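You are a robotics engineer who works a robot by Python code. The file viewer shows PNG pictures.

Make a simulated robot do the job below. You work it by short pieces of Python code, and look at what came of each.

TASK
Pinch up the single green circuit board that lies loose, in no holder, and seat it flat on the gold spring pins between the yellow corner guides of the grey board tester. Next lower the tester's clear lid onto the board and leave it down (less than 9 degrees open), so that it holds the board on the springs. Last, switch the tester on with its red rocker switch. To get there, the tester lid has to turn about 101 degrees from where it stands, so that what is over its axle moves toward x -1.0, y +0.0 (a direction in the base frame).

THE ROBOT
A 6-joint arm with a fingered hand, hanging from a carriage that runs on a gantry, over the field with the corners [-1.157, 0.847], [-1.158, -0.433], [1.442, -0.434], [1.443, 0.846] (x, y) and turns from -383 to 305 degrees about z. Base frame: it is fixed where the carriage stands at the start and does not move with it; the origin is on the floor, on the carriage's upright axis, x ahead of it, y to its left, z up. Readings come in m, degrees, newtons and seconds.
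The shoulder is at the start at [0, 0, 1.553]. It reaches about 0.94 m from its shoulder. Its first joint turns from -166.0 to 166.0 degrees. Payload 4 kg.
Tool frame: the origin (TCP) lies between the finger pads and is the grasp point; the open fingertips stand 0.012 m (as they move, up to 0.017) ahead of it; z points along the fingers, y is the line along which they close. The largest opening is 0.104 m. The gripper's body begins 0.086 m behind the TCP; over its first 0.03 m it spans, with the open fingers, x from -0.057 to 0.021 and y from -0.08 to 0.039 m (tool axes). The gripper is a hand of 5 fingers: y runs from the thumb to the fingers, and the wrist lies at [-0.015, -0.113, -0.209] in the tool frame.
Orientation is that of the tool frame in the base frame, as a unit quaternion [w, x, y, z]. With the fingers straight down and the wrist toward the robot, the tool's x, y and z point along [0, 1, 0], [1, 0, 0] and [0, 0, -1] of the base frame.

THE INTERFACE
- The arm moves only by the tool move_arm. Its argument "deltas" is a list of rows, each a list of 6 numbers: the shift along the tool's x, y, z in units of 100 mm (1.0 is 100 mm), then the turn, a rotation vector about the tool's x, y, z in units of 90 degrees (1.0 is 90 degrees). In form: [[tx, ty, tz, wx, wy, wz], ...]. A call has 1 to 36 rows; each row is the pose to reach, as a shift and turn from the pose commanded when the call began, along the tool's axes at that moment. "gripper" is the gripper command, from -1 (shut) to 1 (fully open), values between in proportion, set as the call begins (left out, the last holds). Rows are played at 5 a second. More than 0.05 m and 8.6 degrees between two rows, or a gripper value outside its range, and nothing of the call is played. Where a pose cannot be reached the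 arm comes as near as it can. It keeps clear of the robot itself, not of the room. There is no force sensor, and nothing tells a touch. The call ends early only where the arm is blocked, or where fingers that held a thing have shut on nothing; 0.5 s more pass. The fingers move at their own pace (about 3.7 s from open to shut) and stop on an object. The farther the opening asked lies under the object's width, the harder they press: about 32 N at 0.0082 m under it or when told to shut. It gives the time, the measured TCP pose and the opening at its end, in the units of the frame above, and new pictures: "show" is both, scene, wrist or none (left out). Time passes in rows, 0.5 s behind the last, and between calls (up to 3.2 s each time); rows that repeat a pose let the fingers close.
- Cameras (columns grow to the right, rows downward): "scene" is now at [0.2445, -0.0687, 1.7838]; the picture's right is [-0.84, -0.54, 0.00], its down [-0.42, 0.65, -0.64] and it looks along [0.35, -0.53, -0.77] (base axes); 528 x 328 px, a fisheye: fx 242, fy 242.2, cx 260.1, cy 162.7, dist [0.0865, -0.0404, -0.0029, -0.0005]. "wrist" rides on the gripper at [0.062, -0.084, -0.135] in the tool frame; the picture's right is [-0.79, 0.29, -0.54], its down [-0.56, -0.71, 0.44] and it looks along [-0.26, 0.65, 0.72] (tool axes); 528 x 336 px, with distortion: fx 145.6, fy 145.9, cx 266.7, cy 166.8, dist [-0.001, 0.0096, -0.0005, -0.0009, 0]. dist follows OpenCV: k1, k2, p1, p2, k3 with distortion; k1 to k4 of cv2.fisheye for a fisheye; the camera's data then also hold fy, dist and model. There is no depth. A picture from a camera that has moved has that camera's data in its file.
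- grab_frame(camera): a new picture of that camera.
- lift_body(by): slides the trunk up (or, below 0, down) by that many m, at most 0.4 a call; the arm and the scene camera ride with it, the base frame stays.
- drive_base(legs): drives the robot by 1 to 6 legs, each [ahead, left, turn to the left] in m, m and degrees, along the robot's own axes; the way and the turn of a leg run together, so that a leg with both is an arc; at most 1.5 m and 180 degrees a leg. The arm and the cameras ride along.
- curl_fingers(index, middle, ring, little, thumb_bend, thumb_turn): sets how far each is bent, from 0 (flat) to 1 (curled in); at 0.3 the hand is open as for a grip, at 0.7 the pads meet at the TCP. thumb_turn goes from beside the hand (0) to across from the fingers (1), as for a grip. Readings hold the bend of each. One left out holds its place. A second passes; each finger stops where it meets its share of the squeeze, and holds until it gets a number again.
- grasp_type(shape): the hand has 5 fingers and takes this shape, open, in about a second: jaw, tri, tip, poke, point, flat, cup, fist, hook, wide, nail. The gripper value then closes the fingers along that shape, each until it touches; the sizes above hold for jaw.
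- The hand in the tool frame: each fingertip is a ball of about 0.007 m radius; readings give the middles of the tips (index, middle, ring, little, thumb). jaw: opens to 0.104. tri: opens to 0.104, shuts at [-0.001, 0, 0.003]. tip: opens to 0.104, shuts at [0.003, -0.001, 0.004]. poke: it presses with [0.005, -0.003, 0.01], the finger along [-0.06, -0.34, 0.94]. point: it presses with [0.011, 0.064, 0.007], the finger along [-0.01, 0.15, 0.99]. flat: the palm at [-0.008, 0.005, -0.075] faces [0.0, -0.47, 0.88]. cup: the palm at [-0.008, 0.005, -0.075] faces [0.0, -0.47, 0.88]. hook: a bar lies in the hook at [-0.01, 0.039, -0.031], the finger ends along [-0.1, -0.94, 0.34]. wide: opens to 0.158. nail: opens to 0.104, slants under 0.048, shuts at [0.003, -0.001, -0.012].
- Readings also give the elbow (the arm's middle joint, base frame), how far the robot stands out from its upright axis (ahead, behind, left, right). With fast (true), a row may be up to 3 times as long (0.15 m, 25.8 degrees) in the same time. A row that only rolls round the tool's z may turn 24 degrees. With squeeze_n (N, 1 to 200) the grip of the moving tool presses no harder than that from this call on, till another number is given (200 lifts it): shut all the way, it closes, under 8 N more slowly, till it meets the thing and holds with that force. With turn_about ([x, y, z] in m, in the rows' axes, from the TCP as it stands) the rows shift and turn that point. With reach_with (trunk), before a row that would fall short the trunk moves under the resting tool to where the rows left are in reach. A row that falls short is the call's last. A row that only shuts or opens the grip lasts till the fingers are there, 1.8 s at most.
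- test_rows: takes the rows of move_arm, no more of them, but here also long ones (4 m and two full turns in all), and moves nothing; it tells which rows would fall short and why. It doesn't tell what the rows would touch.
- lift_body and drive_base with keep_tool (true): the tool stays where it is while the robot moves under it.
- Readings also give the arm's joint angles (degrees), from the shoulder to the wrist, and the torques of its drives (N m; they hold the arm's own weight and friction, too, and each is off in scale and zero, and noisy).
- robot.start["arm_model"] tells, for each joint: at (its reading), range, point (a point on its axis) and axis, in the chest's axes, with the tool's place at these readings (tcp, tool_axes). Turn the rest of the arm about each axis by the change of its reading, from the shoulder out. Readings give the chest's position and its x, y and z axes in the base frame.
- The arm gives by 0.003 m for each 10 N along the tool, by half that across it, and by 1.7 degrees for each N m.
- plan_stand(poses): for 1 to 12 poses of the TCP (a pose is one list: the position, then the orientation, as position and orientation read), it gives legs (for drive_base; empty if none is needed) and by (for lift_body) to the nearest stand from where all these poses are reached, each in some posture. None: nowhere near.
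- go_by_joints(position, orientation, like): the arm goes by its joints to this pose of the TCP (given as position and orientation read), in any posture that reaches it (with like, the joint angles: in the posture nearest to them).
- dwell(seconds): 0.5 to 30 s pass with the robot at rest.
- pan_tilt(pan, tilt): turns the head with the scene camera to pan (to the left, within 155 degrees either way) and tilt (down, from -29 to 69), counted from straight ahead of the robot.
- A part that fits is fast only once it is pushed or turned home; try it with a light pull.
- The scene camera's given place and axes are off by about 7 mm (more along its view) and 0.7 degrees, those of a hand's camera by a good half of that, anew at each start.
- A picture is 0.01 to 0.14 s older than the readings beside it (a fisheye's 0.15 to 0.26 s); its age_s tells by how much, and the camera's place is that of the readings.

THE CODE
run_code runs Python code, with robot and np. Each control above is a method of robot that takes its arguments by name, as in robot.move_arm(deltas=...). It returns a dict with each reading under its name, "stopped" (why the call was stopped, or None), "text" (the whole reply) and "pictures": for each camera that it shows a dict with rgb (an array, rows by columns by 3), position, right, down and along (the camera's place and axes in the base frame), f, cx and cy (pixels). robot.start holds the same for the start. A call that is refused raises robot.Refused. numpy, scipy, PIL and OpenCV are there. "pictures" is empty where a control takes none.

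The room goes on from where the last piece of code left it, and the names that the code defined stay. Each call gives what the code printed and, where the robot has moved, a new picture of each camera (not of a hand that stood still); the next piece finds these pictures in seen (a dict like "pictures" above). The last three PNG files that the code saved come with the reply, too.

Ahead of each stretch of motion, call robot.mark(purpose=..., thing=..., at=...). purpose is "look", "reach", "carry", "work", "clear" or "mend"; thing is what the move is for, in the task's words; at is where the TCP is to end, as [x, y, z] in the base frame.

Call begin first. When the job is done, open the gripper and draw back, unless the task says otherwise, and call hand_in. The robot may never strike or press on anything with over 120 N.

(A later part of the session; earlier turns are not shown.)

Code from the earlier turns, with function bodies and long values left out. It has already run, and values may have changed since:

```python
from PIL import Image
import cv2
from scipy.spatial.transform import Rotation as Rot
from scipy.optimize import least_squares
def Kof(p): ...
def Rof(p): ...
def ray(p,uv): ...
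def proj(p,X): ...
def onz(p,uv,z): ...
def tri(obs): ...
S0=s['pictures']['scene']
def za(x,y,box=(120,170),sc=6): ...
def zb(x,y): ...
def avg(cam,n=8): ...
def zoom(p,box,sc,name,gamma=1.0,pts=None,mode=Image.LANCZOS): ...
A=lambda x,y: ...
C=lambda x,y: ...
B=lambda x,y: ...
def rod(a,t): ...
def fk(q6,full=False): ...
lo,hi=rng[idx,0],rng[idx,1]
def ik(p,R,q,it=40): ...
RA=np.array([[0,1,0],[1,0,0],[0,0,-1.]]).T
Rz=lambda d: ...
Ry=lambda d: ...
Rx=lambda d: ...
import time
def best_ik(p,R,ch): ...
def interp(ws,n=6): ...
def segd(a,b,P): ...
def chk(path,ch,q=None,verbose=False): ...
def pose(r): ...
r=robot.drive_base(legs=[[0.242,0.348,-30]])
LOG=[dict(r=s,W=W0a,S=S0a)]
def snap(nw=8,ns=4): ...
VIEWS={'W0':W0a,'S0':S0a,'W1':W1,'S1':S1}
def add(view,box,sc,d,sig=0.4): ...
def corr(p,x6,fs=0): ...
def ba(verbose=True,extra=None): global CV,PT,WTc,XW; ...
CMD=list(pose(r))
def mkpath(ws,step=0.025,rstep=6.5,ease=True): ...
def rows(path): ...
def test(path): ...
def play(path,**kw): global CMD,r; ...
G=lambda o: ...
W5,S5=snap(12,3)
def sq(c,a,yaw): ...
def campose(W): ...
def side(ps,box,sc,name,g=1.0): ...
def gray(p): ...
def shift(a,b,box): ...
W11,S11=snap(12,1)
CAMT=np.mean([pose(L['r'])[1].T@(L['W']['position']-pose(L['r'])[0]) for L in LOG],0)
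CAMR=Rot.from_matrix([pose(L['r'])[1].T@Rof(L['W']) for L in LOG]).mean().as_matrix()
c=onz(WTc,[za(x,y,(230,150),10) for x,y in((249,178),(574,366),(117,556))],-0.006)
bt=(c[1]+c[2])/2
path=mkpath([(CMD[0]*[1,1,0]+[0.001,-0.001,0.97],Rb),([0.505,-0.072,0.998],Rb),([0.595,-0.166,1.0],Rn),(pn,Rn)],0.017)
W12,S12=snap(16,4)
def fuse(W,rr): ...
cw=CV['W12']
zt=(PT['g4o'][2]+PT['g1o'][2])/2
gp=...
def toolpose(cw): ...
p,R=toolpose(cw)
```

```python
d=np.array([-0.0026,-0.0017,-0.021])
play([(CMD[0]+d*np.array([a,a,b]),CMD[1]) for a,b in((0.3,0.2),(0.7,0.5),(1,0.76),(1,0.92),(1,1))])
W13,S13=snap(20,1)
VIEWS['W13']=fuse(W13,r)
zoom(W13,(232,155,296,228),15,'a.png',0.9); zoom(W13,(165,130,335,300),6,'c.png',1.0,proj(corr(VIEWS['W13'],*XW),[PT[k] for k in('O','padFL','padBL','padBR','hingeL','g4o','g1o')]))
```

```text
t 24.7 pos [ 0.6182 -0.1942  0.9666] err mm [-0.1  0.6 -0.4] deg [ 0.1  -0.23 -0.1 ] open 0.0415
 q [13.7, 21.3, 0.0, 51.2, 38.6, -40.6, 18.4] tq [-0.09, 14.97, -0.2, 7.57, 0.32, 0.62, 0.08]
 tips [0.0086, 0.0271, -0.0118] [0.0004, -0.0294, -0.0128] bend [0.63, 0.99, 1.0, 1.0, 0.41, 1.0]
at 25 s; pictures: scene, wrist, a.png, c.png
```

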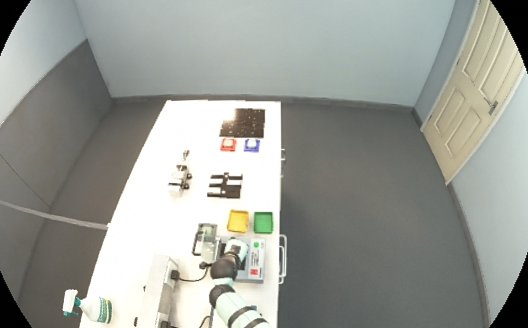

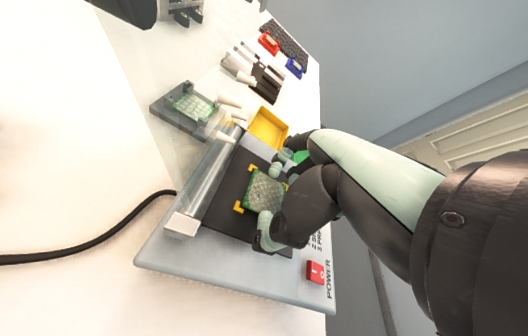

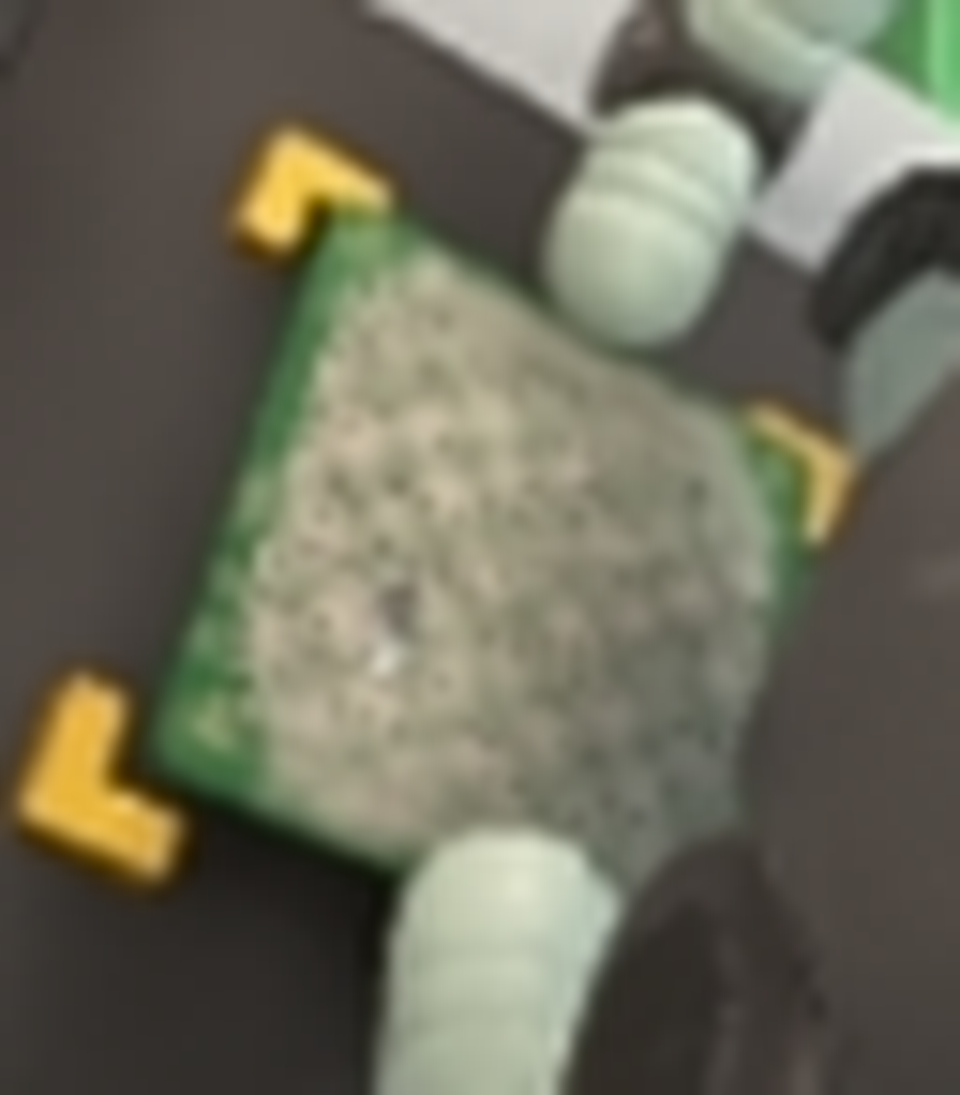

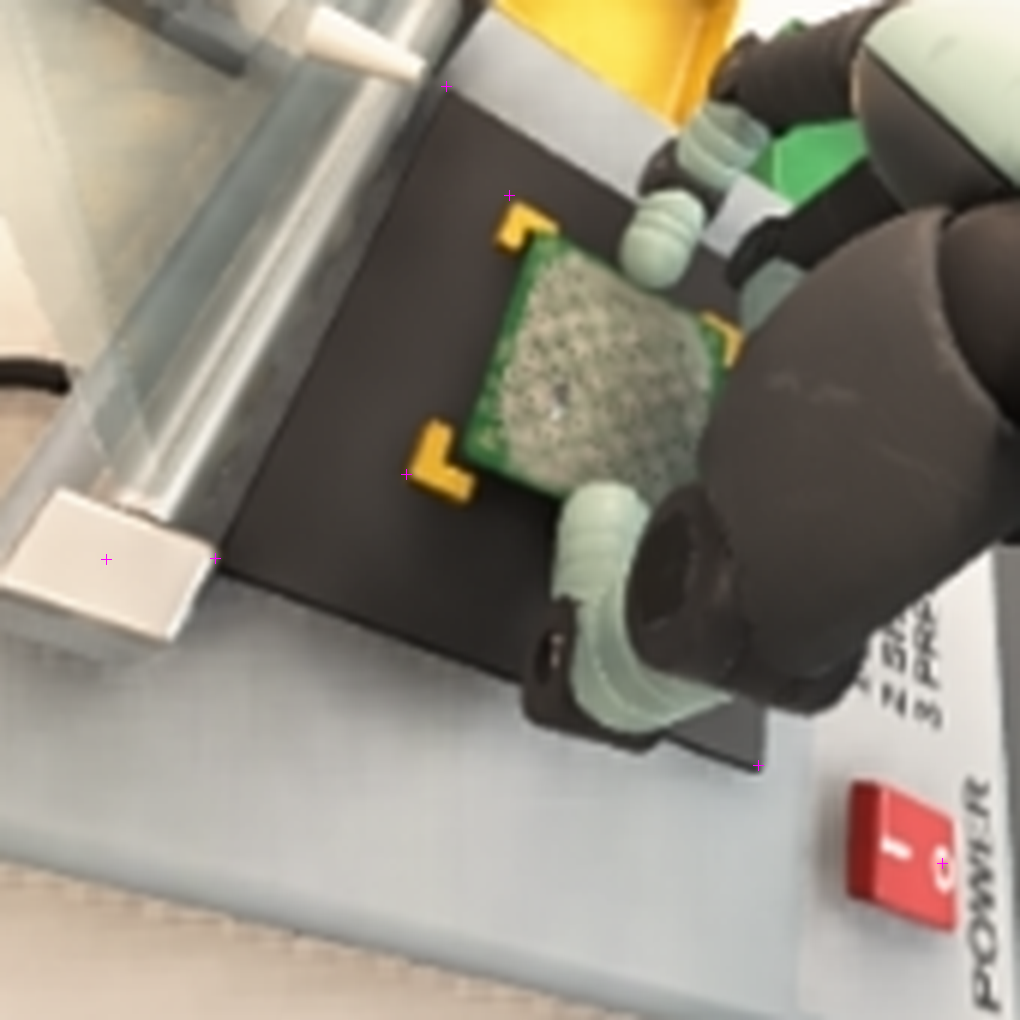

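```python
add('W13',(232,155),15,{'g4o':(17,813),'g1o':(286,121),'g4i':(111,784),'g1i':(322,200),'g2o':(857,468),'g4e':(160,886),'g4f':(77,672)},0.3)
add('W12',(222,162),18,{'g4i':(218,880),'g1i':(460,232),'g4e':(283,980),'g4f':(180,760)},0.3)
add('W5',(188,8),15,{'g2o':(1000,592),'g4e':(222,262)},0.5)
add('W13',(165,130),6,{'O':(944,869),'padFL':(761,768),'padBL':(218,562),'padBR':(450,91),'hingeL':(110,564)},0.4)
ba(False)
for k in('g4o','g1o','g2o','g4i','g1i','g4e','g4f','padFL','padBL','padBR','padFR','b1'):print(k,PT[k])
cw=CV['W13'];p,R=toolpose(cw);print('tcp',p,CMD[0])
def rect(p,z,cx,cy,half=0.036,res=0.0001):
    g=np.arange(-half,half,res)+res/2;Y,X=np.meshgrid(cy-g,cx-g)
    uv=proj(p,np.c_[X.ravel(),Y.ravel(),np.full(X.size,z)]).reshape(*X.shape,2).astype(np.float32)
    return cv2.remap(p['rgb'].astype(np.float32),uv[...,0],uv[...,1],cv2.INTER_CUBIC)
def prof(p,a,b,w,n=61):
    a,b,w=map(np.array,(a,b,w));t=np.linspace(0,1,n)
    P=a+t[:,None,None]*(b-a)+np.linspace(-1,1,15)[None,:,None]*w
    uv=proj(p,P.reshape(-1,3)).reshape(n,15,2).astype(np.float32)
    return a+t[:,None]*(b-a),cv2.remap(p['rgb'].astype(np.float32),uv[...,0],uv[...,1],cv2.INTER_CUBIC).mean(1)
def edge(p,c,dirv,w,fn,sign,L=0.003):
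    c=np.array(c);dirv=np.array(dirv);P,v=prof(p,c-L*dirv,c+L*dirv,w);g=np.clip(np.gradient(fn(v))*sign,0,None)
    g=np.clip(g-0.3*g.max(),0,None);return (P*g[:,None]).sum(0)/g.sum()
yel=lambda v:v[:,0];grn=lambda v:v[:,1]-0.5*v[:,0]
zt=np.mean([PT[k][2] for k in('g4o','g1o','g2o','g4e')]);print('zt',zt)
ex,ey=np.array([1.,0,0]),np.array([0,1.,0])
for nm,cc,dv,w in(('g4 x',[0.6523,-0.1715,zt],ex,ey),('g1 x',[0.6523,-0.2160,zt],ex,ey),('g4 y',[0.647,-0.1665,zt],ey,ex),('g1 y',[0.6485,-0.221,zt],ey,ex)):
    a=edge(cw,cc-dv*0.0023,dv,w*0.001,yel,1,0.002)@dv;b=edge(cw,cc+dv*0.0023,dv,w*0.001,yel,-1,0.002)@dv;print(nm,round(a,4),round(b,4),round((a+b)/2,4))
print('g2 outer x',edge(cw,[0.5955,-0.217,zt],ex,ey*0.001,yel,1,0.002)[0],'y',edge(cw,[0.603,-0.2235,zt],ey,ex*0.001,yel,1,0.002)[1])
zb_=p[2]+0.006
for y in(-0.175,-0.19,-0.208):print('board +x edge',edge(cw,[0.649,y,zb_],ex,ey*0.003,grn,-1,0.002))
print('board +y',edge(cw,[0.645,-0.1695,zb_],ey,ex*0.002,grn,-1,0.002),edge(cw,[0.637,-0.1695,zb_],ey,ex*0.002,grn,-1,0.002),'-y',edge(cw,[0.640,-0.2177,zb_],ey,ex*0.002,grn,1,0.002),edge(cw,[0.613,-0.2177,zb_],ey,ex*0.002,grn,1,0.002))
c=onz(WTc,[za(x,y,(230,150),10) for x,y in((249,178),(574,366),(117,556))],-0.006);print(c@R.T+p)
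im=np.hstack([rect(cw,zt,0.625,-0.1937),rect(cw,zb_,0.625,-0.1937)]).clip(0,255).astype(np.uint8).copy()
cv2.rectangle(im,(110,110),(610,610),(255,0,255));cv2.rectangle(im,(720+120,120),(720+600,600),(255,0,255));Image.fromarray(im).save('a.png')
```

```text
cost 50.60243866053192 197 wrist [-0.0011 -0.0013 -0.0029  0.     -0.0029 -0.0038] [0.0006 0.0007 0.0012 0.0025 0.0025 0.002 ] scene [-0.0003  0.0019  0.0025 -0.0016 -0.0086 -0.0021] f [0.0006 0.0008]
g4o [ 0.6541 -0.1643  0.9703]
g1o [ 0.6543 -0.223   0.9705]
g2o [ 0.5956 -0.2209  0.9718]
g4i [ 0.6516 -0.1658  0.9778]
g1i [ 0.6497 -0.2171  0.9721]
g4e [ 0.6437 -0.1642  0.9704]
g4f [ 0.6565 -0.171   0.9787]
padFL [ 0.5748 -0.1441  0.966 ]
padBL [ 0.6742 -0.1441  0.9661]
padBR [ 0.6743 -0.2429  0.9661]
padFR [ 0.5757 -0.2426  0.966 ]
b1 [ 0.5349 -0.0919  0.9011]
tcp [ 0.6196 -0.1944  0.9665] [ 0.6183 -0.1948  0.967 ]
zt 0.9707301117716576
g4 x 0.6499 0.6543 0.6521
g1 x 0.65 0.6544 0.6522
g4 y -0.1684 -0.1643 -0.1664
g1 y -0.2227 -0.2186 -0.2206
g2 outer x 0.5959472120502972 y -0.22285298678508086
board +x edge [ 0.6482 -0.175   0.9725]
board +x edge [ 0.6482 -0.19    0.9725]
board +x edge [ 0.6486 -0.208   0.9725]
board +y [ 0.645  -0.1701  0.9725] [ 0.637  -0.1704  0.9725] -y [ 0.64   -0.2184  0.9725] [ 0.613  -0.2181  0.9725]
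[[ 0.6482 -0.2184  0.9727]
 [ 0.5985 -0.2184  0.9725]
 [ 0.6482 -0.1702  0.9726]]
at 25 s; pictures: a.png
```

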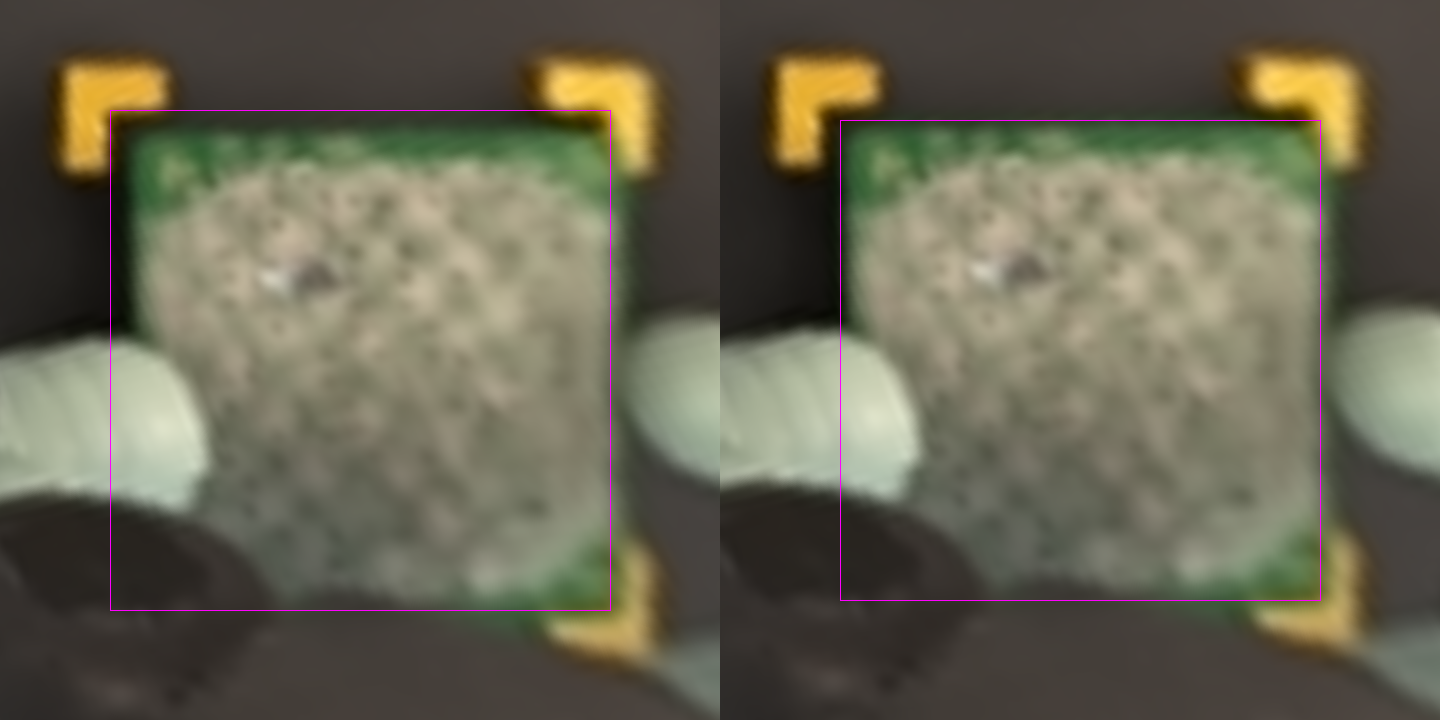

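```python
print('pin',tri([(CV['W12'],za(293,856,(222,162),18)),(CV['W5'],za(262,262,(188,8),15))]))
play([(CMD[0]+d,CMD[1]) for d in ([0.0008,0.0006,0.0],[0.0008,0.0006,-0.0008],[0.0008,0.0006,-0.002],[0.0008,0.0006,-0.003])])
W14,S14=snap(20,1)
VIEWS['W14']=fuse(W14,r)
zoom(W14,(232,155,296,228),15,'a.png',0.9)
print('board shift in hand',shift(W13,W14,(252,185,275,205)),shift(W13,W14,(255,173,266,184)),shift(W13,W14,(246,196,256,207)),shift(W13,W14,(272,184,283,195)), VIEWS['W14']['tcp'][0])
```

```text
pin (array([ 0.6448, -0.1726,  0.9688]), [array([ 0.4, -0.1]), array([-0.4, -0. ])])
t 25.6 pos [ 0.6197 -0.1942  0.9657] err mm [ 0.6 -0.   1.7] deg [ 0.1  -0.23 -0.1 ] open 0.0415
 q [13.6, 21.7, 0.0, 50.0, 38.2, -40.0, 19.1] tq [-0.72, 15.6, -0.15, 7.71, 0.26, 0.7, 0.15]
 tips [0.0086, 0.0271, -0.0118] [0.0004, -0.0294, -0.0128] bend [0.63, 0.99, 1.0, 1.0, 0.41, 1.0]
board shift in hand [-0.0246 -0.0116] [ 0.0434 -0.0168] [-0.0056 -0.0355] [0.0365 0.0741] [ 0.6201 -0.1938  0.9644]
at 26 s; pictures: scene, wrist, a.png
```

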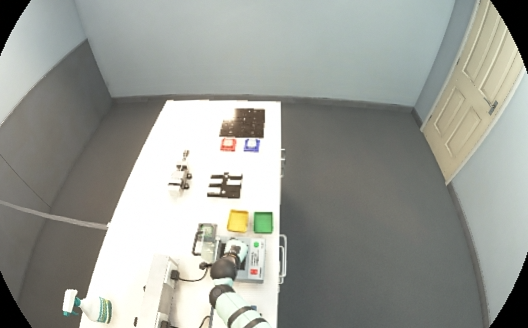

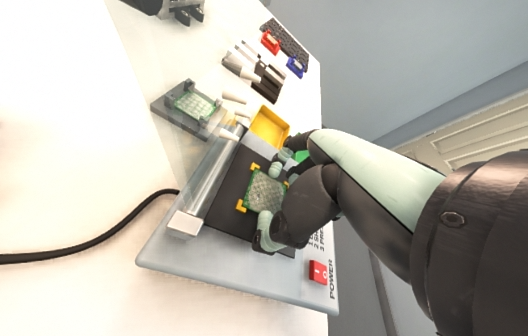

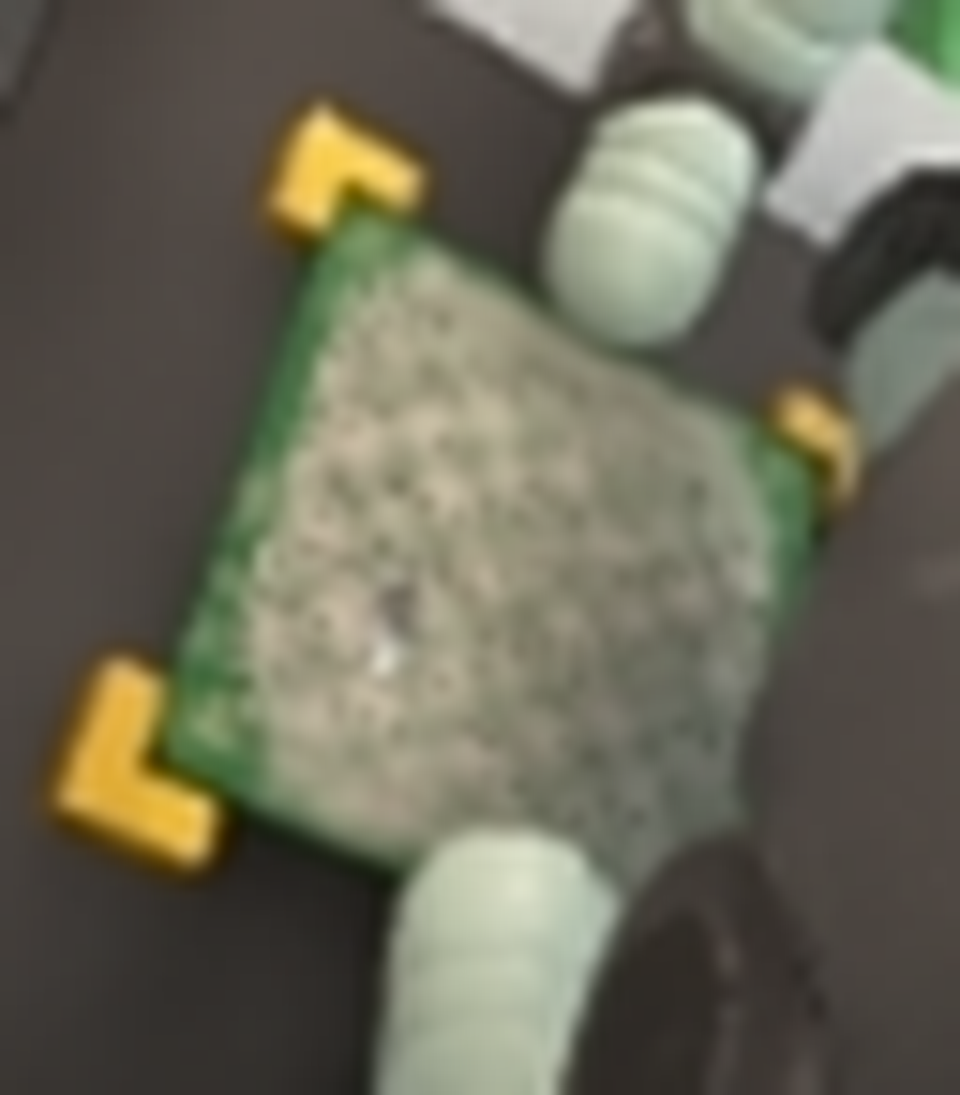

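```python
def relpose(ref,cref,new,pts,init,hw=7):
    uv=[];X=[]
    for P in pts:
        u=proj(cref,P);g0=proj(init,P)-u
        m=np.zeros(ref['rgb'].shape[:2],np.uint8);a,b=int(u[0]+g0[0]),int(u[1]+g0[1]);m[b-hw:b+hw,a-hw:a+hw]=1
        M=np.array([[1,0,g0[0]],[0,1,g0[1]]],np.float32)
        try: M=cv2.findTransformECC(gray(ref),gray(new),M,cv2.MOTION_TRANSLATION,(3,100,1e-6),m,1)[1]
        except Exception as e: continue
        uv.append(u+M[:,2]);X.append(P)
    o=least_squares(lambda x:np.r_[((proj(corr(cref,x),X)-uv)/0.1).ravel(),x[3:]/0.0005],np.zeros(6),loss='soft_l1',x_scale=0.001)
    print('res',(o.fun[:-3]*0.1).round(2));q=corr(cref,o.x);q['rgb']=new['rgb'];return q
LM=[PT['O'],PT['O']+[0.014,0,0.002],PT['padFL'],PT['padBR'],PT['g4o']+[0.003,0.003,0],PT['g1o']+[0.003,-0.003,0],PT['hingeL']+[-0.009,0.006,0],PT['hingeL']+[0.009,0.006,0],PT['O']+[-0.02,0,-0.005]]
c14=relpose(W13,CV['W13'],W14,LM,corr(VIEWS['W14'],*XW))
p,R=toolpose(c14);print(p,p-toolpose(CV['W13'])[0]);print(c@R.T+p)
im=rect(c14,zt,0.625,-0.1937).clip(0,255).astype(np.uint8).copy();Image.fromarray(im).save('a.png')
```

```text
res [-0.36 -0.12  0.08 -0.1   0.13  0.06 -0.61  0.55  0.47  0.43  0.03  0.02 -0.33 -0.06  0.11 -0.02]
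[ 0.6205 -0.1938  0.9633] [ 0.0009  0.0006 -0.0032]
[[ 0.6491 -0.2179  0.9694]
 [ 0.5994 -0.2179  0.9693]
 [ 0.6491 -0.1696  0.9694]]
at 26 s; pictures: a.png
```

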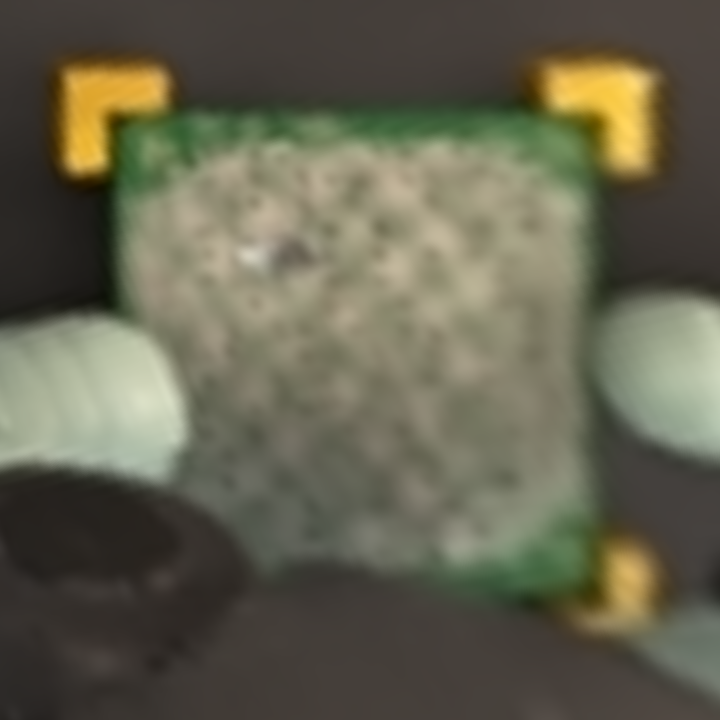

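```python
play([(CMD[0]+[0,0,-0.0007],CMD[1])])
Wt=avg('wrist',6);print(shift(W14,Wt,(252,185,275,205)))
robot.mark(purpose='clear',thing='green circuit board',at=[0.612,-0.194,1.03])
play([(CMD[0],CMD[1])],gripper=G(0.052))
W15,S15=snap(16,1)
zoom(W15,(232,155,296,228),15,'a.png',0.9);print(shift(Wt,W15,(252,185,275,205)),shift(Wt,W15,(255,173,266,184)),shift(Wt,W15,(246,196,256,207)),shift(Wt,W15,(272,186,283,195)))
```

```text
t 25.9 pos [ 0.6198 -0.1942  0.9658] err mm [ 0.7 -0.   2.5] deg [ 0.1  -0.23 -0.1 ] open 0.0415
 q [13.6, 21.7, 0.0, 50.0, 38.2, -40.0, 19.1] tq [-0.34, 15.52, -0.13, 7.57, 0.3, 0.69, 0.13]
 tips [0.0086, 0.0271, -0.0118] [0.0004, -0.0294, -0.0128] bend [0.63, 0.99, 1.0, 1.0, 0.41, 1.0]
[-0.0182  0.0323]
t 27.4 pos [ 0.6198 -0.1956  0.9659] err mm [ 0.7 -1.4  2.6] deg [-0.24 -0.22 -0.1 ] open 0.0517
 q [13.6, 21.6, 0.0, 50.5, 38.3, -40.0, 19.0] tq [-0.57, 13.59, -0.18, 5.41, 0.18, 0.38, 0.14]
 tips [0.0095, 0.0305, -0.0092] [0.0003, -0.0346, -0.0109] bend [0.58, 0.95, 0.97, 0.98, 0.38, 1.0]
Traceback (most recent call last):
  File "code36", line 7, in <module>
    zoom(W15,(232,155,296,228),15,'a.png',0.9);print(shift(Wt,W15,(252,185,275,205)),shift(Wt,W15,(255,173,266,184)),shift(Wt,W15,(246,196,256,207)),shift(Wt,W15,(272,186,283,195)))
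                                                                                                                                                     ~~~~~^^^^^^^^^^^^^^^^^^^^^^^^^^
  File "code26", line 11, in shift
    return cv2.findTransformECC(gray(a),gray(b),np.eye(2,3,dtype=np.float32),cv2.MOTION_TRANSLATION,(3,100,1e-6),m,1)[1][:,2]
           ~~~~~~~~~~~~~~~~~~~~^^^^^^^^^^^^^^^^^^^^^^^^^^^^^^^^^^^^^^^^^^^^^^^^^^^^^^^^^^^^^^^^^^^^^^^^^^^^^^^^^^^^^^
cv2.error: OpenCV(4.12.0) /io/opencv/modules/video/src/ecc.cpp:589: error: (-7:Iterations do not converge) The algorithm stopped before its convergence. The correlation is going to be minimized. Images may be uncorrelated or non-overlapped in function 'findTransformECC'
at 27 s; pictures: scene, wrist, a.png
```

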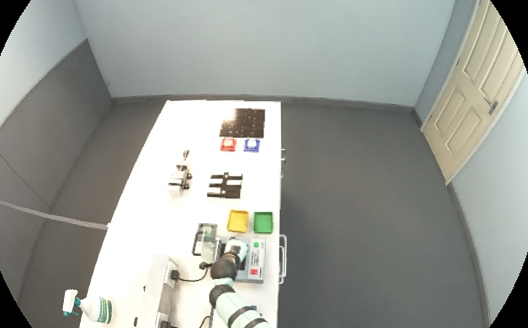

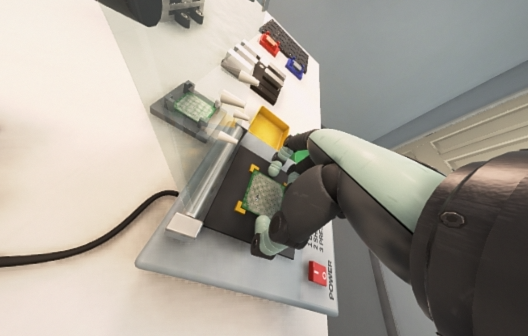

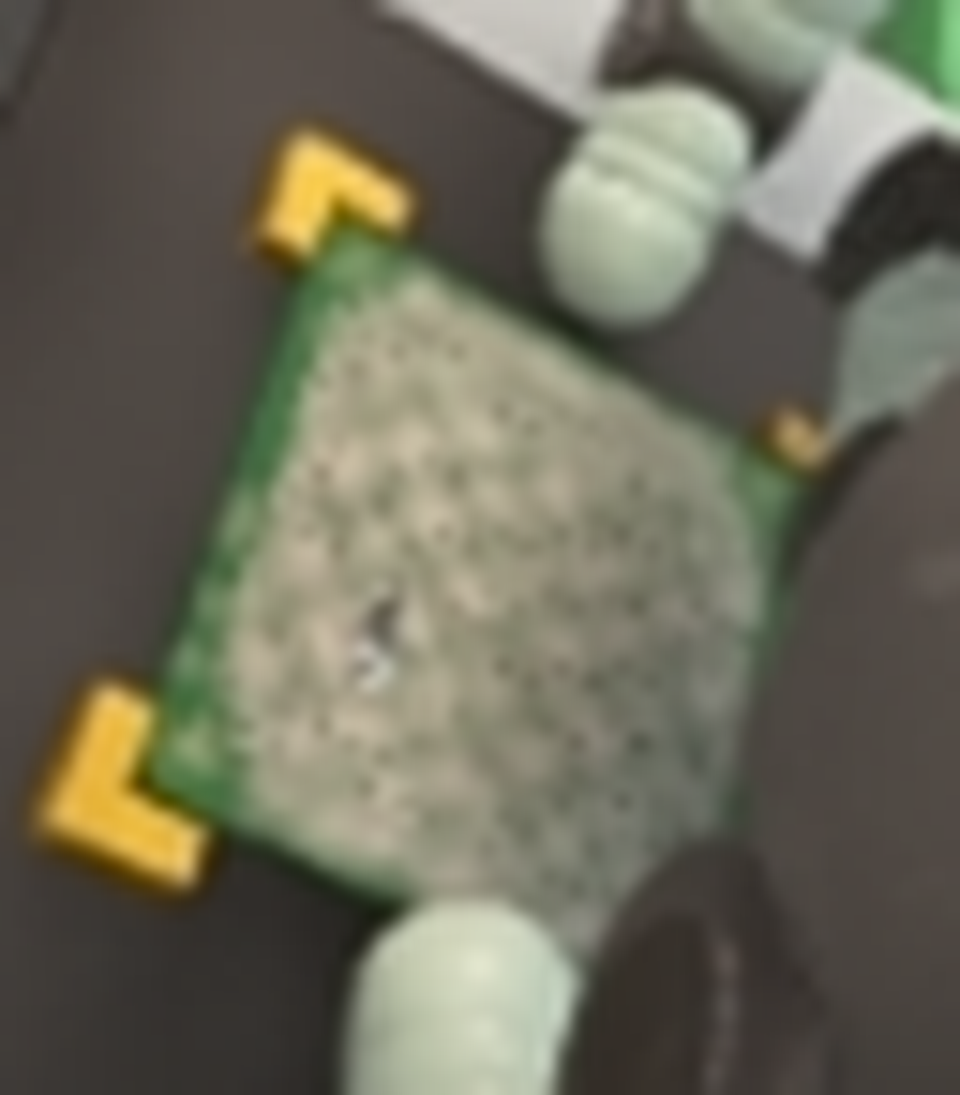

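```python
def cylfit(obs,x0):
    def f(x):
        res=[]
        for v,uv in obs:
            p=CV[v];d=ray(p,uv)[[0,2]];d/=np.linalg.norm(d);e=x[:2]-p['position'][[0,2]]
            dist=np.linalg.norm(np.array([x[0],-0.19,x[1]])-p['position'])
            res.append((abs(d[0]*e[1]-d[1]*e[0])-x[2])/(0.0004+0.4*dist/p['f']))
        return res
    o=least_squares(f,x0,x_scale=0.001);return o.x,np.round(o.fun,1)
b12=lambda x,y:('W12',za(x,y,(0,0),3)); a2=lambda x,y:('W2',za(x,y,(250,0),8)); c1=lambda x,y:('S1',za(x,y,(185,220),11))
print('bar',cylfit([b12(300,33),b12(480,17),b12(380,149),b12(550,93),a2(466,0),a2(507,0),a2(505,58),a2(550,55),c1(99,260),c1(123,260),('S0',A(130,157)),('S0',A(146,173))],[0.746,1.076,0.005]))
print('axle',cylfit([a2(260,492),a2(380,563),a2(245,538),a2(365,604),('W12',za(320,70,(160,200),7)),('W12',za(275,160,(160,200),7)),('W13',za(215,465,(165,130),6)),('W13',za(350,225,(165,130),6)),('W13',za(160,290,(165,130),6))],[0.687,0.983,0.005]))
print('post foot L',tri([(CV['W12'],za(486,275,(0,0),3)),(CV['W1'],za(389,87,(220,50),9))]))
print('post foot R',tri([(CV['W12'],za(729,112,(0,0),3)),(CV['W2'],za(650,112,(250,0),8))]))
print('peg tip Llow',tri([(CV['W12'],za(213,168,(205,140),9)),(CV['W2'],za(448,325,(250,0),8))]),'Rup',tri([(CV['W12'],za(734,333,(0,0),3)),(CV['W2'],za(570,245,(250,0),8))]))
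def ony(p,uv,y):
    d=ray(p,uv);return p['position']+d*(y-p['position'][1])/d[1]
for y in(-0.1435,-0.146): print('lid corner',ony(CV['W12'],za(375,215,(0,0),3),y),ony(CV['W12'],za(452,245,(0,0),3),y))
zoom(W12,(20,0,280,130),5,'a.png',1.6)
```

```text
bar (array([0.7469, 1.0766, 0.0045]), array([ 0.8,  0.8,  0.4,  0.1, -0.7, -1.6, -0.6, -0.9, -0.9,  0. , -0.7,  0.6]))
axle (array([0.6888, 0.9836, 0.0081]), array([-2.7, -2.1, -1.8, -2.2,  2.4,  2.4, -1.6, -0.4,  2.4]))
post foot L (array([ 0.7137, -0.145 ,  1.0911]), [array([-3.9,  6.6]), array([ 1. , -0.3])])
post foot R (array([ 0.7173, -0.2334,  1.0857]), [array([ 0.5, -0.3]), array([-0.2,  0.1])])
peg tip Llow (array([ 0.6857, -0.1802,  1.035 ]), [array([ 0.7, -0.3]), array([-0.3, -0.1])]) Rup (array([ 0.693 , -0.207 ,  1.0593]), [array([ 1.3, -0.5]), array([-0.6,  0.1])])
lid corner [ 0.7195 -0.1435  1.0946] [ 0.7143 -0.1435  1.0963]
lid corner [ 0.7216 -0.146   1.092 ] [ 0.716  -0.146   1.0938]
at 27 s; pictures: a.png
```

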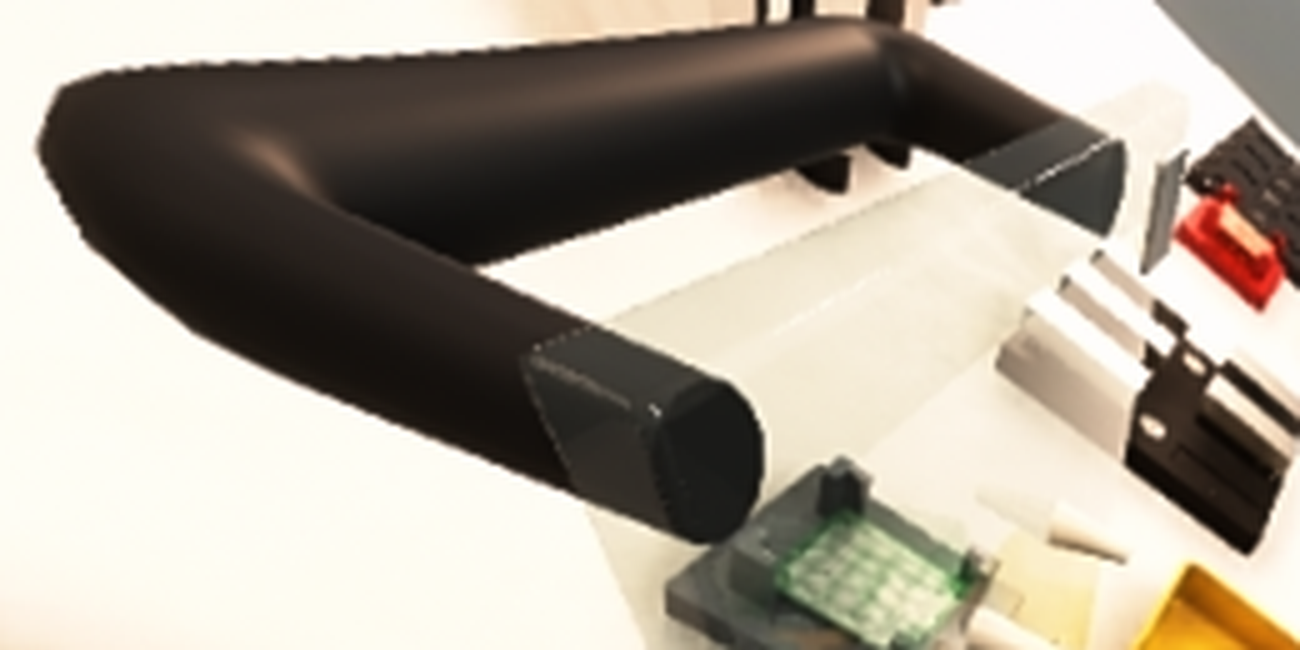

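```python
AX=np.array([0.6872,-0.1937,0.9833]);BAR=np.array([0.7469,-0.1937,1.0766])
def bar(th): return AX+Ry(-th)@(BAR-AX)
GP=np.array([0.0,0,0.0])  # bar's place in the tool frame
def lidpath(t0,t1,ths):
    out=[]
    for th in ths:
        R=Ry(t0+(t1-t0)*th/105)@RA; out.append((bar(th)-R@GP,R))
    return out
for t0,t1 in((60,-30),(50,-35)):
  lp=lidpath(t0,t1,np.linspace(0,105,12))
  pre=[(BAR+[0.035,0,0.075],lp[0][1]),(lp[0][0]-lp[0][1][:,2]*0.035,lp[0][1])]
  full=(pre+lp+[(np.array([0.53,-0.16,1.04]),Ry(-25)@RA),(np.array([0.545,-0.144,0.98]),Ry(-20)@RA)])[::-1]
  for cz in(1.64,1.56):
    for cy in(-0.2,-0.08):
      for cx in(0.2,0.25,0.3,0.35):
        ch=np.array([cx,cy,cz]);print(t0,t1,ch,chk(full,ch,q=np.array([0,-20,90,0,-20,0.])))
```

```text
60 -30 [ 0.2  -0.2   1.64] margin 0 sv 0.000 lid 0.221 err 0.0681 jump 52
60 -30 [ 0.25 -0.2   1.64] margin 3 sv 0.000 lid 0.211 err 0.0312 jump 65
60 -30 [ 0.3  -0.2   1.64] margin 0 sv 0.002 lid 0.151 err 0.8544 jump 145
60 -30 [ 0.35 -0.2   1.64] margin 0 sv 0.009 lid 0.190 err 0.8514 jump 88
60 -30 [ 0.2  -0.08  1.64] margin 0 sv 0.007 lid 0.224 err 0.1126 jump 44
60 -30 [ 0.25 -0.08  1.64] margin 0 sv 0.001 lid 0.218 err 0.1508 jump 59
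60 -30 [ 0.3  -0.08  1.64] margin 0 sv 0.023 lid 0.214 err 0.4974 jump 98
60 -30 [ 0.35 -0.08  1.64] margin 0 sv 0.026 lid 0.219 err 0.5092 jump 164
60 -30 [ 0.2  -0.2   1.56] margin 0 sv 0.003 lid 0.212 err 0.4456 jump 88
60 -30 [ 0.25 -0.2   1.56] margin 0 sv 0.002 lid 0.186 err 0.0114 jump 75
60 -30 [ 0.3  -0.2   1.56] margin 0 sv 0.015 lid 0.237 err 0.9455 jump 166
60 -30 [ 0.35 -0.2   1.56] margin 0 sv 0.015 lid 0.211 err 0.8354 jump 167
60 -30 [ 0.2  -0.08  1.56] margin 0 sv 0.004 lid 0.217 err 0.3244 jump 48
60 -30 [ 0.25 -0.08  1.56] margin 0 sv 0.002 lid 0.210 err 0.7705 jump 98
60 -30 [ 0.3  -0.08  1.56] margin 0 sv 0.000 lid 0.300 err 1.1215 jump 111
60 -30 [ 0.35 -0.08  1.56] margin 0 sv 0.000 lid 0.271 err 1.1021 jump 164
50 -35 [ 0.2  -0.2   1.64] margin 19 sv 0.000 lid 0.220 err 0.0719 jump 26
50 -35 [ 0.25 -0.2   1.64] margin 11 sv 0.009 lid 0.210 err 0.0000 jump 67
50 -35 [ 0.3  -0.2   1.64] margin 0 sv 0.007 lid 0.286 err 0.9176 jump 145
50 -35 [ 0.35 -0.2   1.64] margin 0 sv 0.001 lid 0.275 err 0.8106 jump 81
50 -35 [ 0.2  -0.08  1.64] margin 0 sv 0.007 lid 0.225 err 0.0519 jump 66
50 -35 [ 0.25 -0.08  1.64] margin 0 sv 0.010 lid 0.216 err 0.0845 jump 59
50 -35 [ 0.3  -0.08  1.64] margin 0 sv 0.028 lid 0.215 err 0.4974 jump 98
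50 -35 [ 0.35 -0.08  1.64] margin 0 sv 0.026 lid 0.222 err 0.4881 jump 164
50 -35 [ 0.2  -0.2   1.56] margin 6 sv 0.003 lid 0.201 err 0.0005 jump 42
50 -35 [ 0.25 -0.2   1.56] margin 0 sv 0.008 lid 0.186 err 0.0194 jump 74
50 -35 [ 0.3  -0.2   1.56] margin 0 sv 0.020 lid 0.256 err 0.8797 jump 166
50 -35 [ 0.35 -0.2   1.56] margin 0 sv 0.007 lid 0.220 err 0.8955 jump 167
50 -35 [ 0.2  -0.08  1.56] margin 0 sv 0.002 lid 0.218 err 0.2749 jump 78
50 -35 [ 0.25 -0.08  1.56] margin 0 sv 0.035 lid 0.217 err 0.4895 jump 62
50 -35 [ 0.3  -0.08  1.56] margin 0 sv 0.001 lid 0.316 err 1.2210 jump 157
50 -35 [ 0.35 -0.08  1.56] margin 0 sv 0.001 lid 0.285 err 1.1414 jump 172
at 27 s; pictures: none, as the robot has not moved
```

```python
def lidpath(t0,t1,ths,rho=0,rho1=None):
    out=[];rho1=rho if rho1 is None else rho1
    for th in ths:
        R=Ry(t0+(t1-t0)*th/105)@Rx(-(rho+(rho1-rho)*th/105))@RA; out.append((bar(th)-R@GP,R))
    return out
def chk2(path,ch):
    p,R=path[0];w=p+R@np.array([-0.015,-0.113,-0.209])-ch;az=np.degrees(np.arctan2(w[1],w[0]))
    q=None
    for q5 in(-20,-60):
        qq,e,sv=ik(p-ch,R,[-az,-5,85,q5,-40,0])
        if e<1e-4:q=qq;break
    if q is None:return None
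    mm=99;ms=9;mj=0;Q=[]
    for p,R in path:
        qn,e,sv=ik(p-ch,R,q,15);mj=max(mj,np.abs(qn-q).max());q=qn;Q.append(q)
        if e>1e-3:return None
        mm=min(mm,np.minimum(q-lo,hi-q)[1:].min());ms=min(ms,sv)
    return mm,ms,mj,np.array(Q)
res=[]
t_=time.time()
for t0,t1 in((50,-25),(50,-5),(45,5)):
 for rho in(0,20,35):
  lp=lidpath(t0,t1,np.linspace(0,105,10),rho)
  full=([(lp[0][0]-lp[0][1][:,2]*0.04,lp[0][1])]+lp)[::-1]
  for cz in(1.64,1.58,1.52):
    for cx,cy in[(0.3185,0.2687)]+[(a,b) for a in(0.2,0.25,0.3,0.4,0.5) for b in(-0.2,-0.05,0.1,0.25)]:
        o=chk2(full,np.array([cx,cy,cz]))
        if o: res.append((t0,t1,rho,cx,cy,cz,round(o[0]),round(o[1],3),round(o[2])))
print(time.time()-t_)
for x in res:
    if x[6]>=8 and x[7]>=0.02:print(x)
```

```text
6.036404132843018
(50, -25, 35, 0.3, 0.1, 1.64, 10, np.float64(0.043), 26)
(50, -25, 35, 0.4, 0.25, 1.64, 17, np.float64(0.046), 32)
(50, -25, 35, 0.3185, 0.2687, 1.58, 13, np.float64(0.02), 41)
(50, -5, 35, 0.4, 0.25, 1.64, 18, np.float64(0.044), 28)
(50, -5, 35, 0.3185, 0.2687, 1.58, 13, np.float64(0.02), 36)
(45, 5, 35, 0.25, 0.1, 1.64, 13, np.float64(0.02), 25)
(45, 5, 35, 0.3, 0.1, 1.64, 8, np.float64(0.052), 19)
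(45, 5, 35, 0.4, 0.25, 1.64, 19, np.float64(0.044), 23)
(45, 5, 35, 0.3185, 0.2687, 1.58, 23, np.float64(0.032), 27)
(45, 5, 35, 0.3, 0.25, 1.58, 21, np.float64(0.034), 27)
at 27 s; pictures: none, as the robot has not moved
```

```python
def Rlid(t,rho,yaw=-13): return Ry(t)@Rx(-rho)@Rz(yaw)@RA
def lidpath(t0,t1,ths,rho=0,rho1=None,yb=-0.185):
    out=[];rho1=rho if rho1 is None else rho1
    for th in ths:
        R=Rlid(t0+(t1-t0)*th/105,rho+(rho1-rho)*th/105); b=bar(th);b[1]=yb; out.append((b-R@GP,R))
    return out
for t0,t1 in((55,-50),(50,-40),(50,-25),(45,-10)):
 for rho in(30,38,45):
  lp=lidpath(t0,t1,np.linspace(0,105,15),rho)
  full=([(lp[0][0]-lp[0][1][:,2]*0.04,lp[0][1])]+lp)[::-1]
  out=[]
  for cz in(1.641,1.61,1.58,1.55,1.52):
        o=chk2(full,np.array([0.3185,0.2687,cz]))
        out.append('%.2f:'%cz+('-' if o is None else '%d/%.3f/%d'%o[:3]))
  print(t0,t1,rho,*out)
```

```text
55 -50 30 1.64:- 1.61:- 1.58:- 1.55:- 1.52:4/0.015/57
55 -50 38 1.64:- 1.61:- 1.58:18/0.028/25 1.55:14/0.042/23 1.52:7/0.038/31
55 -50 45 1.64:- 1.61:- 1.58:19/0.045/19 1.55:12/0.062/17 1.52:6/0.052/21
50 -40 30 1.64:- 1.61:- 1.58:19/0.031/23 1.55:14/0.031/32 1.52:5/0.022/54
50 -40 38 1.64:12/0.013/30 1.61:26/0.045/20 1.58:19/0.056/17 1.55:13/0.049/21 1.52:6/0.037/28
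50 -40 45 1.64:27/0.015/25 1.61:25/0.055/16 1.58:19/0.072/14 1.55:13/0.063/15 1.52:6/0.052/19
50 -25 30 1.64:- 1.61:- 1.58:19/0.031/22 1.55:13/0.029/29 1.52:3/0.018/52
50 -25 38 1.64:12/0.013/28 1.61:26/0.045/18 1.58:19/0.056/15 1.55:13/0.046/19 1.52:6/0.035/26
50 -25 45 1.64:29/0.042/18 1.61:25/0.062/14 1.58:19/0.072/13 1.55:13/0.061/14 1.52:6/0.049/17
45 -10 30 1.64:20/0.028/20 1.61:29/0.050/15 1.58:21/0.041/18 1.55:14/0.027/26 1.52:4/0.015/42
45 -10 38 1.64:32/0.051/14 1.61:26/0.067/12 1.58:19/0.058/12 1.55:13/0.045/16 1.52:6/0.033/21
45 -10 45 1.64:32/0.064/12 1.61:26/0.079/10 1.58:20/0.072/9 1.55:14/0.060/11 1.52:8/0.048/14
at 27 s; pictures: none, as the robot has not moved
```

```python
robot.mark(purpose='clear',thing='green circuit board',at=[0.615,-0.194,1.045])
play([(CMD[0]+[x,0,z],CMD[1]) for x,z in((0,0.004),(0,0.013),(0,0.03),(-0.002,0.052),(-0.003,0.07),(-0.004,0.082))])
W16,S16=snap(20,4);VIEWS['W16']=fuse(W16,r)
cw=corr(VIEWS['W16'],*XW)
u=proj(cw,[0.625,-0.1937,0.97]).astype(int)
zoom(W16,(u[0]-30,u[1]-30,u[0]+30,u[1]+30),15,'a.png',0.9)
Image.fromarray(rect(cw,zt,0.625,-0.1937).clip(0,255).astype(np.uint8)).save('b.png')
lp=lidpath(48,-28,np.linspace(0,105,15),45)
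full=([(lp[0][0]-lp[0][1][:,2]*0.04,lp[0][1])]+lp)[::-1]
ch=np.array(r['chest position']);o=chk2(full,ch);print(o[:3]);print(o[3].round(0))
lamp=np.array([onz(S0,uv,z) for uv in((65,318),(60,306),(45,303),(66,327),(28,303),(62,327)) for z in np.arange(1.1,1.41,0.02)])
for q in o[3][::2].tolist()+[o[3][-1]]:
    pts=fk(q,True)[2]+ch;print(pts[2],pts[4],round(min(segd(pts[i],pts[i+1],lamp) for i in(1,2,3)),3),round(min(segd(pts[i],pts[i+1],lamp[lamp[:,2]<1.31]) for i in(1,2,3)),3))
zoom(S0,(0,220,130,328),8,'c.png',0.8)
```

```text
t 29.7 pos [ 0.6142 -0.1951  1.0462] err mm [-0.9 -0.9  0.9] deg [-0.12 -0.11  0.02] open 0.0522
 q [12.5, 18.8, 0.0, 70.2, 52.2, -52.5, 1.5] tq [0.18, 15.59, -0.09, 8.04, -0.14, 0.68, 0.1]
 tips [0.0088, 0.0327, -0.0091] [0.0007, -0.0341, -0.0102] bend [0.57, 0.93, 0.95, 0.96, 0.38, 1.0]
(np.float64(31.357531795235452), np.float64(0.052027015209639434), np.float64(16.458481643173933))
[[ 81.   4.  57. -41.  14. -49.]
 [ 78.   0.  68. -35.   6. -47.]
 [ 74.  -1.  76. -29.  -2. -46.]
 [ 70.  -2.  81. -24. -10. -47.]
 [ 65.  -2.  85. -18. -18. -48.]
 [ 60.  -1.  88. -12. -25. -51.]
 [ 55.   1.  89.  -5. -31. -55.]
 [ 50.   3.  89.   3. -37. -60.]
 [ 45.   6.  88.  12. -41. -67.]
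 [ 41.  10.  84.  21. -45. -74.]
 [ 37.  14.  79.  29. -46. -81.]
 [ 34.  19.  73.  37. -47. -87.]
 [ 31.  25.  64.  42. -46. -91.]
 [ 29.  31.  52.  46. -43. -93.]
 [ 27.  39.  36.  47. -39. -91.]
 [ 23.  39.  39.  53. -42. -94.]]
[0.3276 0.2087 1.2683] [ 0.4152 -0.0293  1.0871] 0.191 0.235
[0.3264 0.241  1.2645] [ 0.4437 -0.0293  1.1434] 0.203 0.227
[0.3294 0.2452 1.2643] [ 0.4839 -0.0293  1.192 ] 0.193 0.203
[0.3434 0.2329 1.2659] [ 0.5338 -0.0293  1.2305] 0.158 0.169
[0.3742 0.2124 1.2718] [ 0.5909 -0.0293  1.257 ] 0.119 0.13
[0.4224 0.1907 1.2864] [ 0.6521 -0.0293  1.2701] 0.083 0.092
[0.482  0.171  1.3149] [ 0.7145 -0.0293  1.2695] 0.045 0.062
[0.5532 0.1485 1.3707] [ 0.7748 -0.0293  1.2551] 0.007 0.072
[0.5637 0.1648 1.3732] [ 0.7958 -0.001   1.2741] 0.015 0.063
at 30 s; pictures: scene, wrist, a.png, b.png, c.png
```

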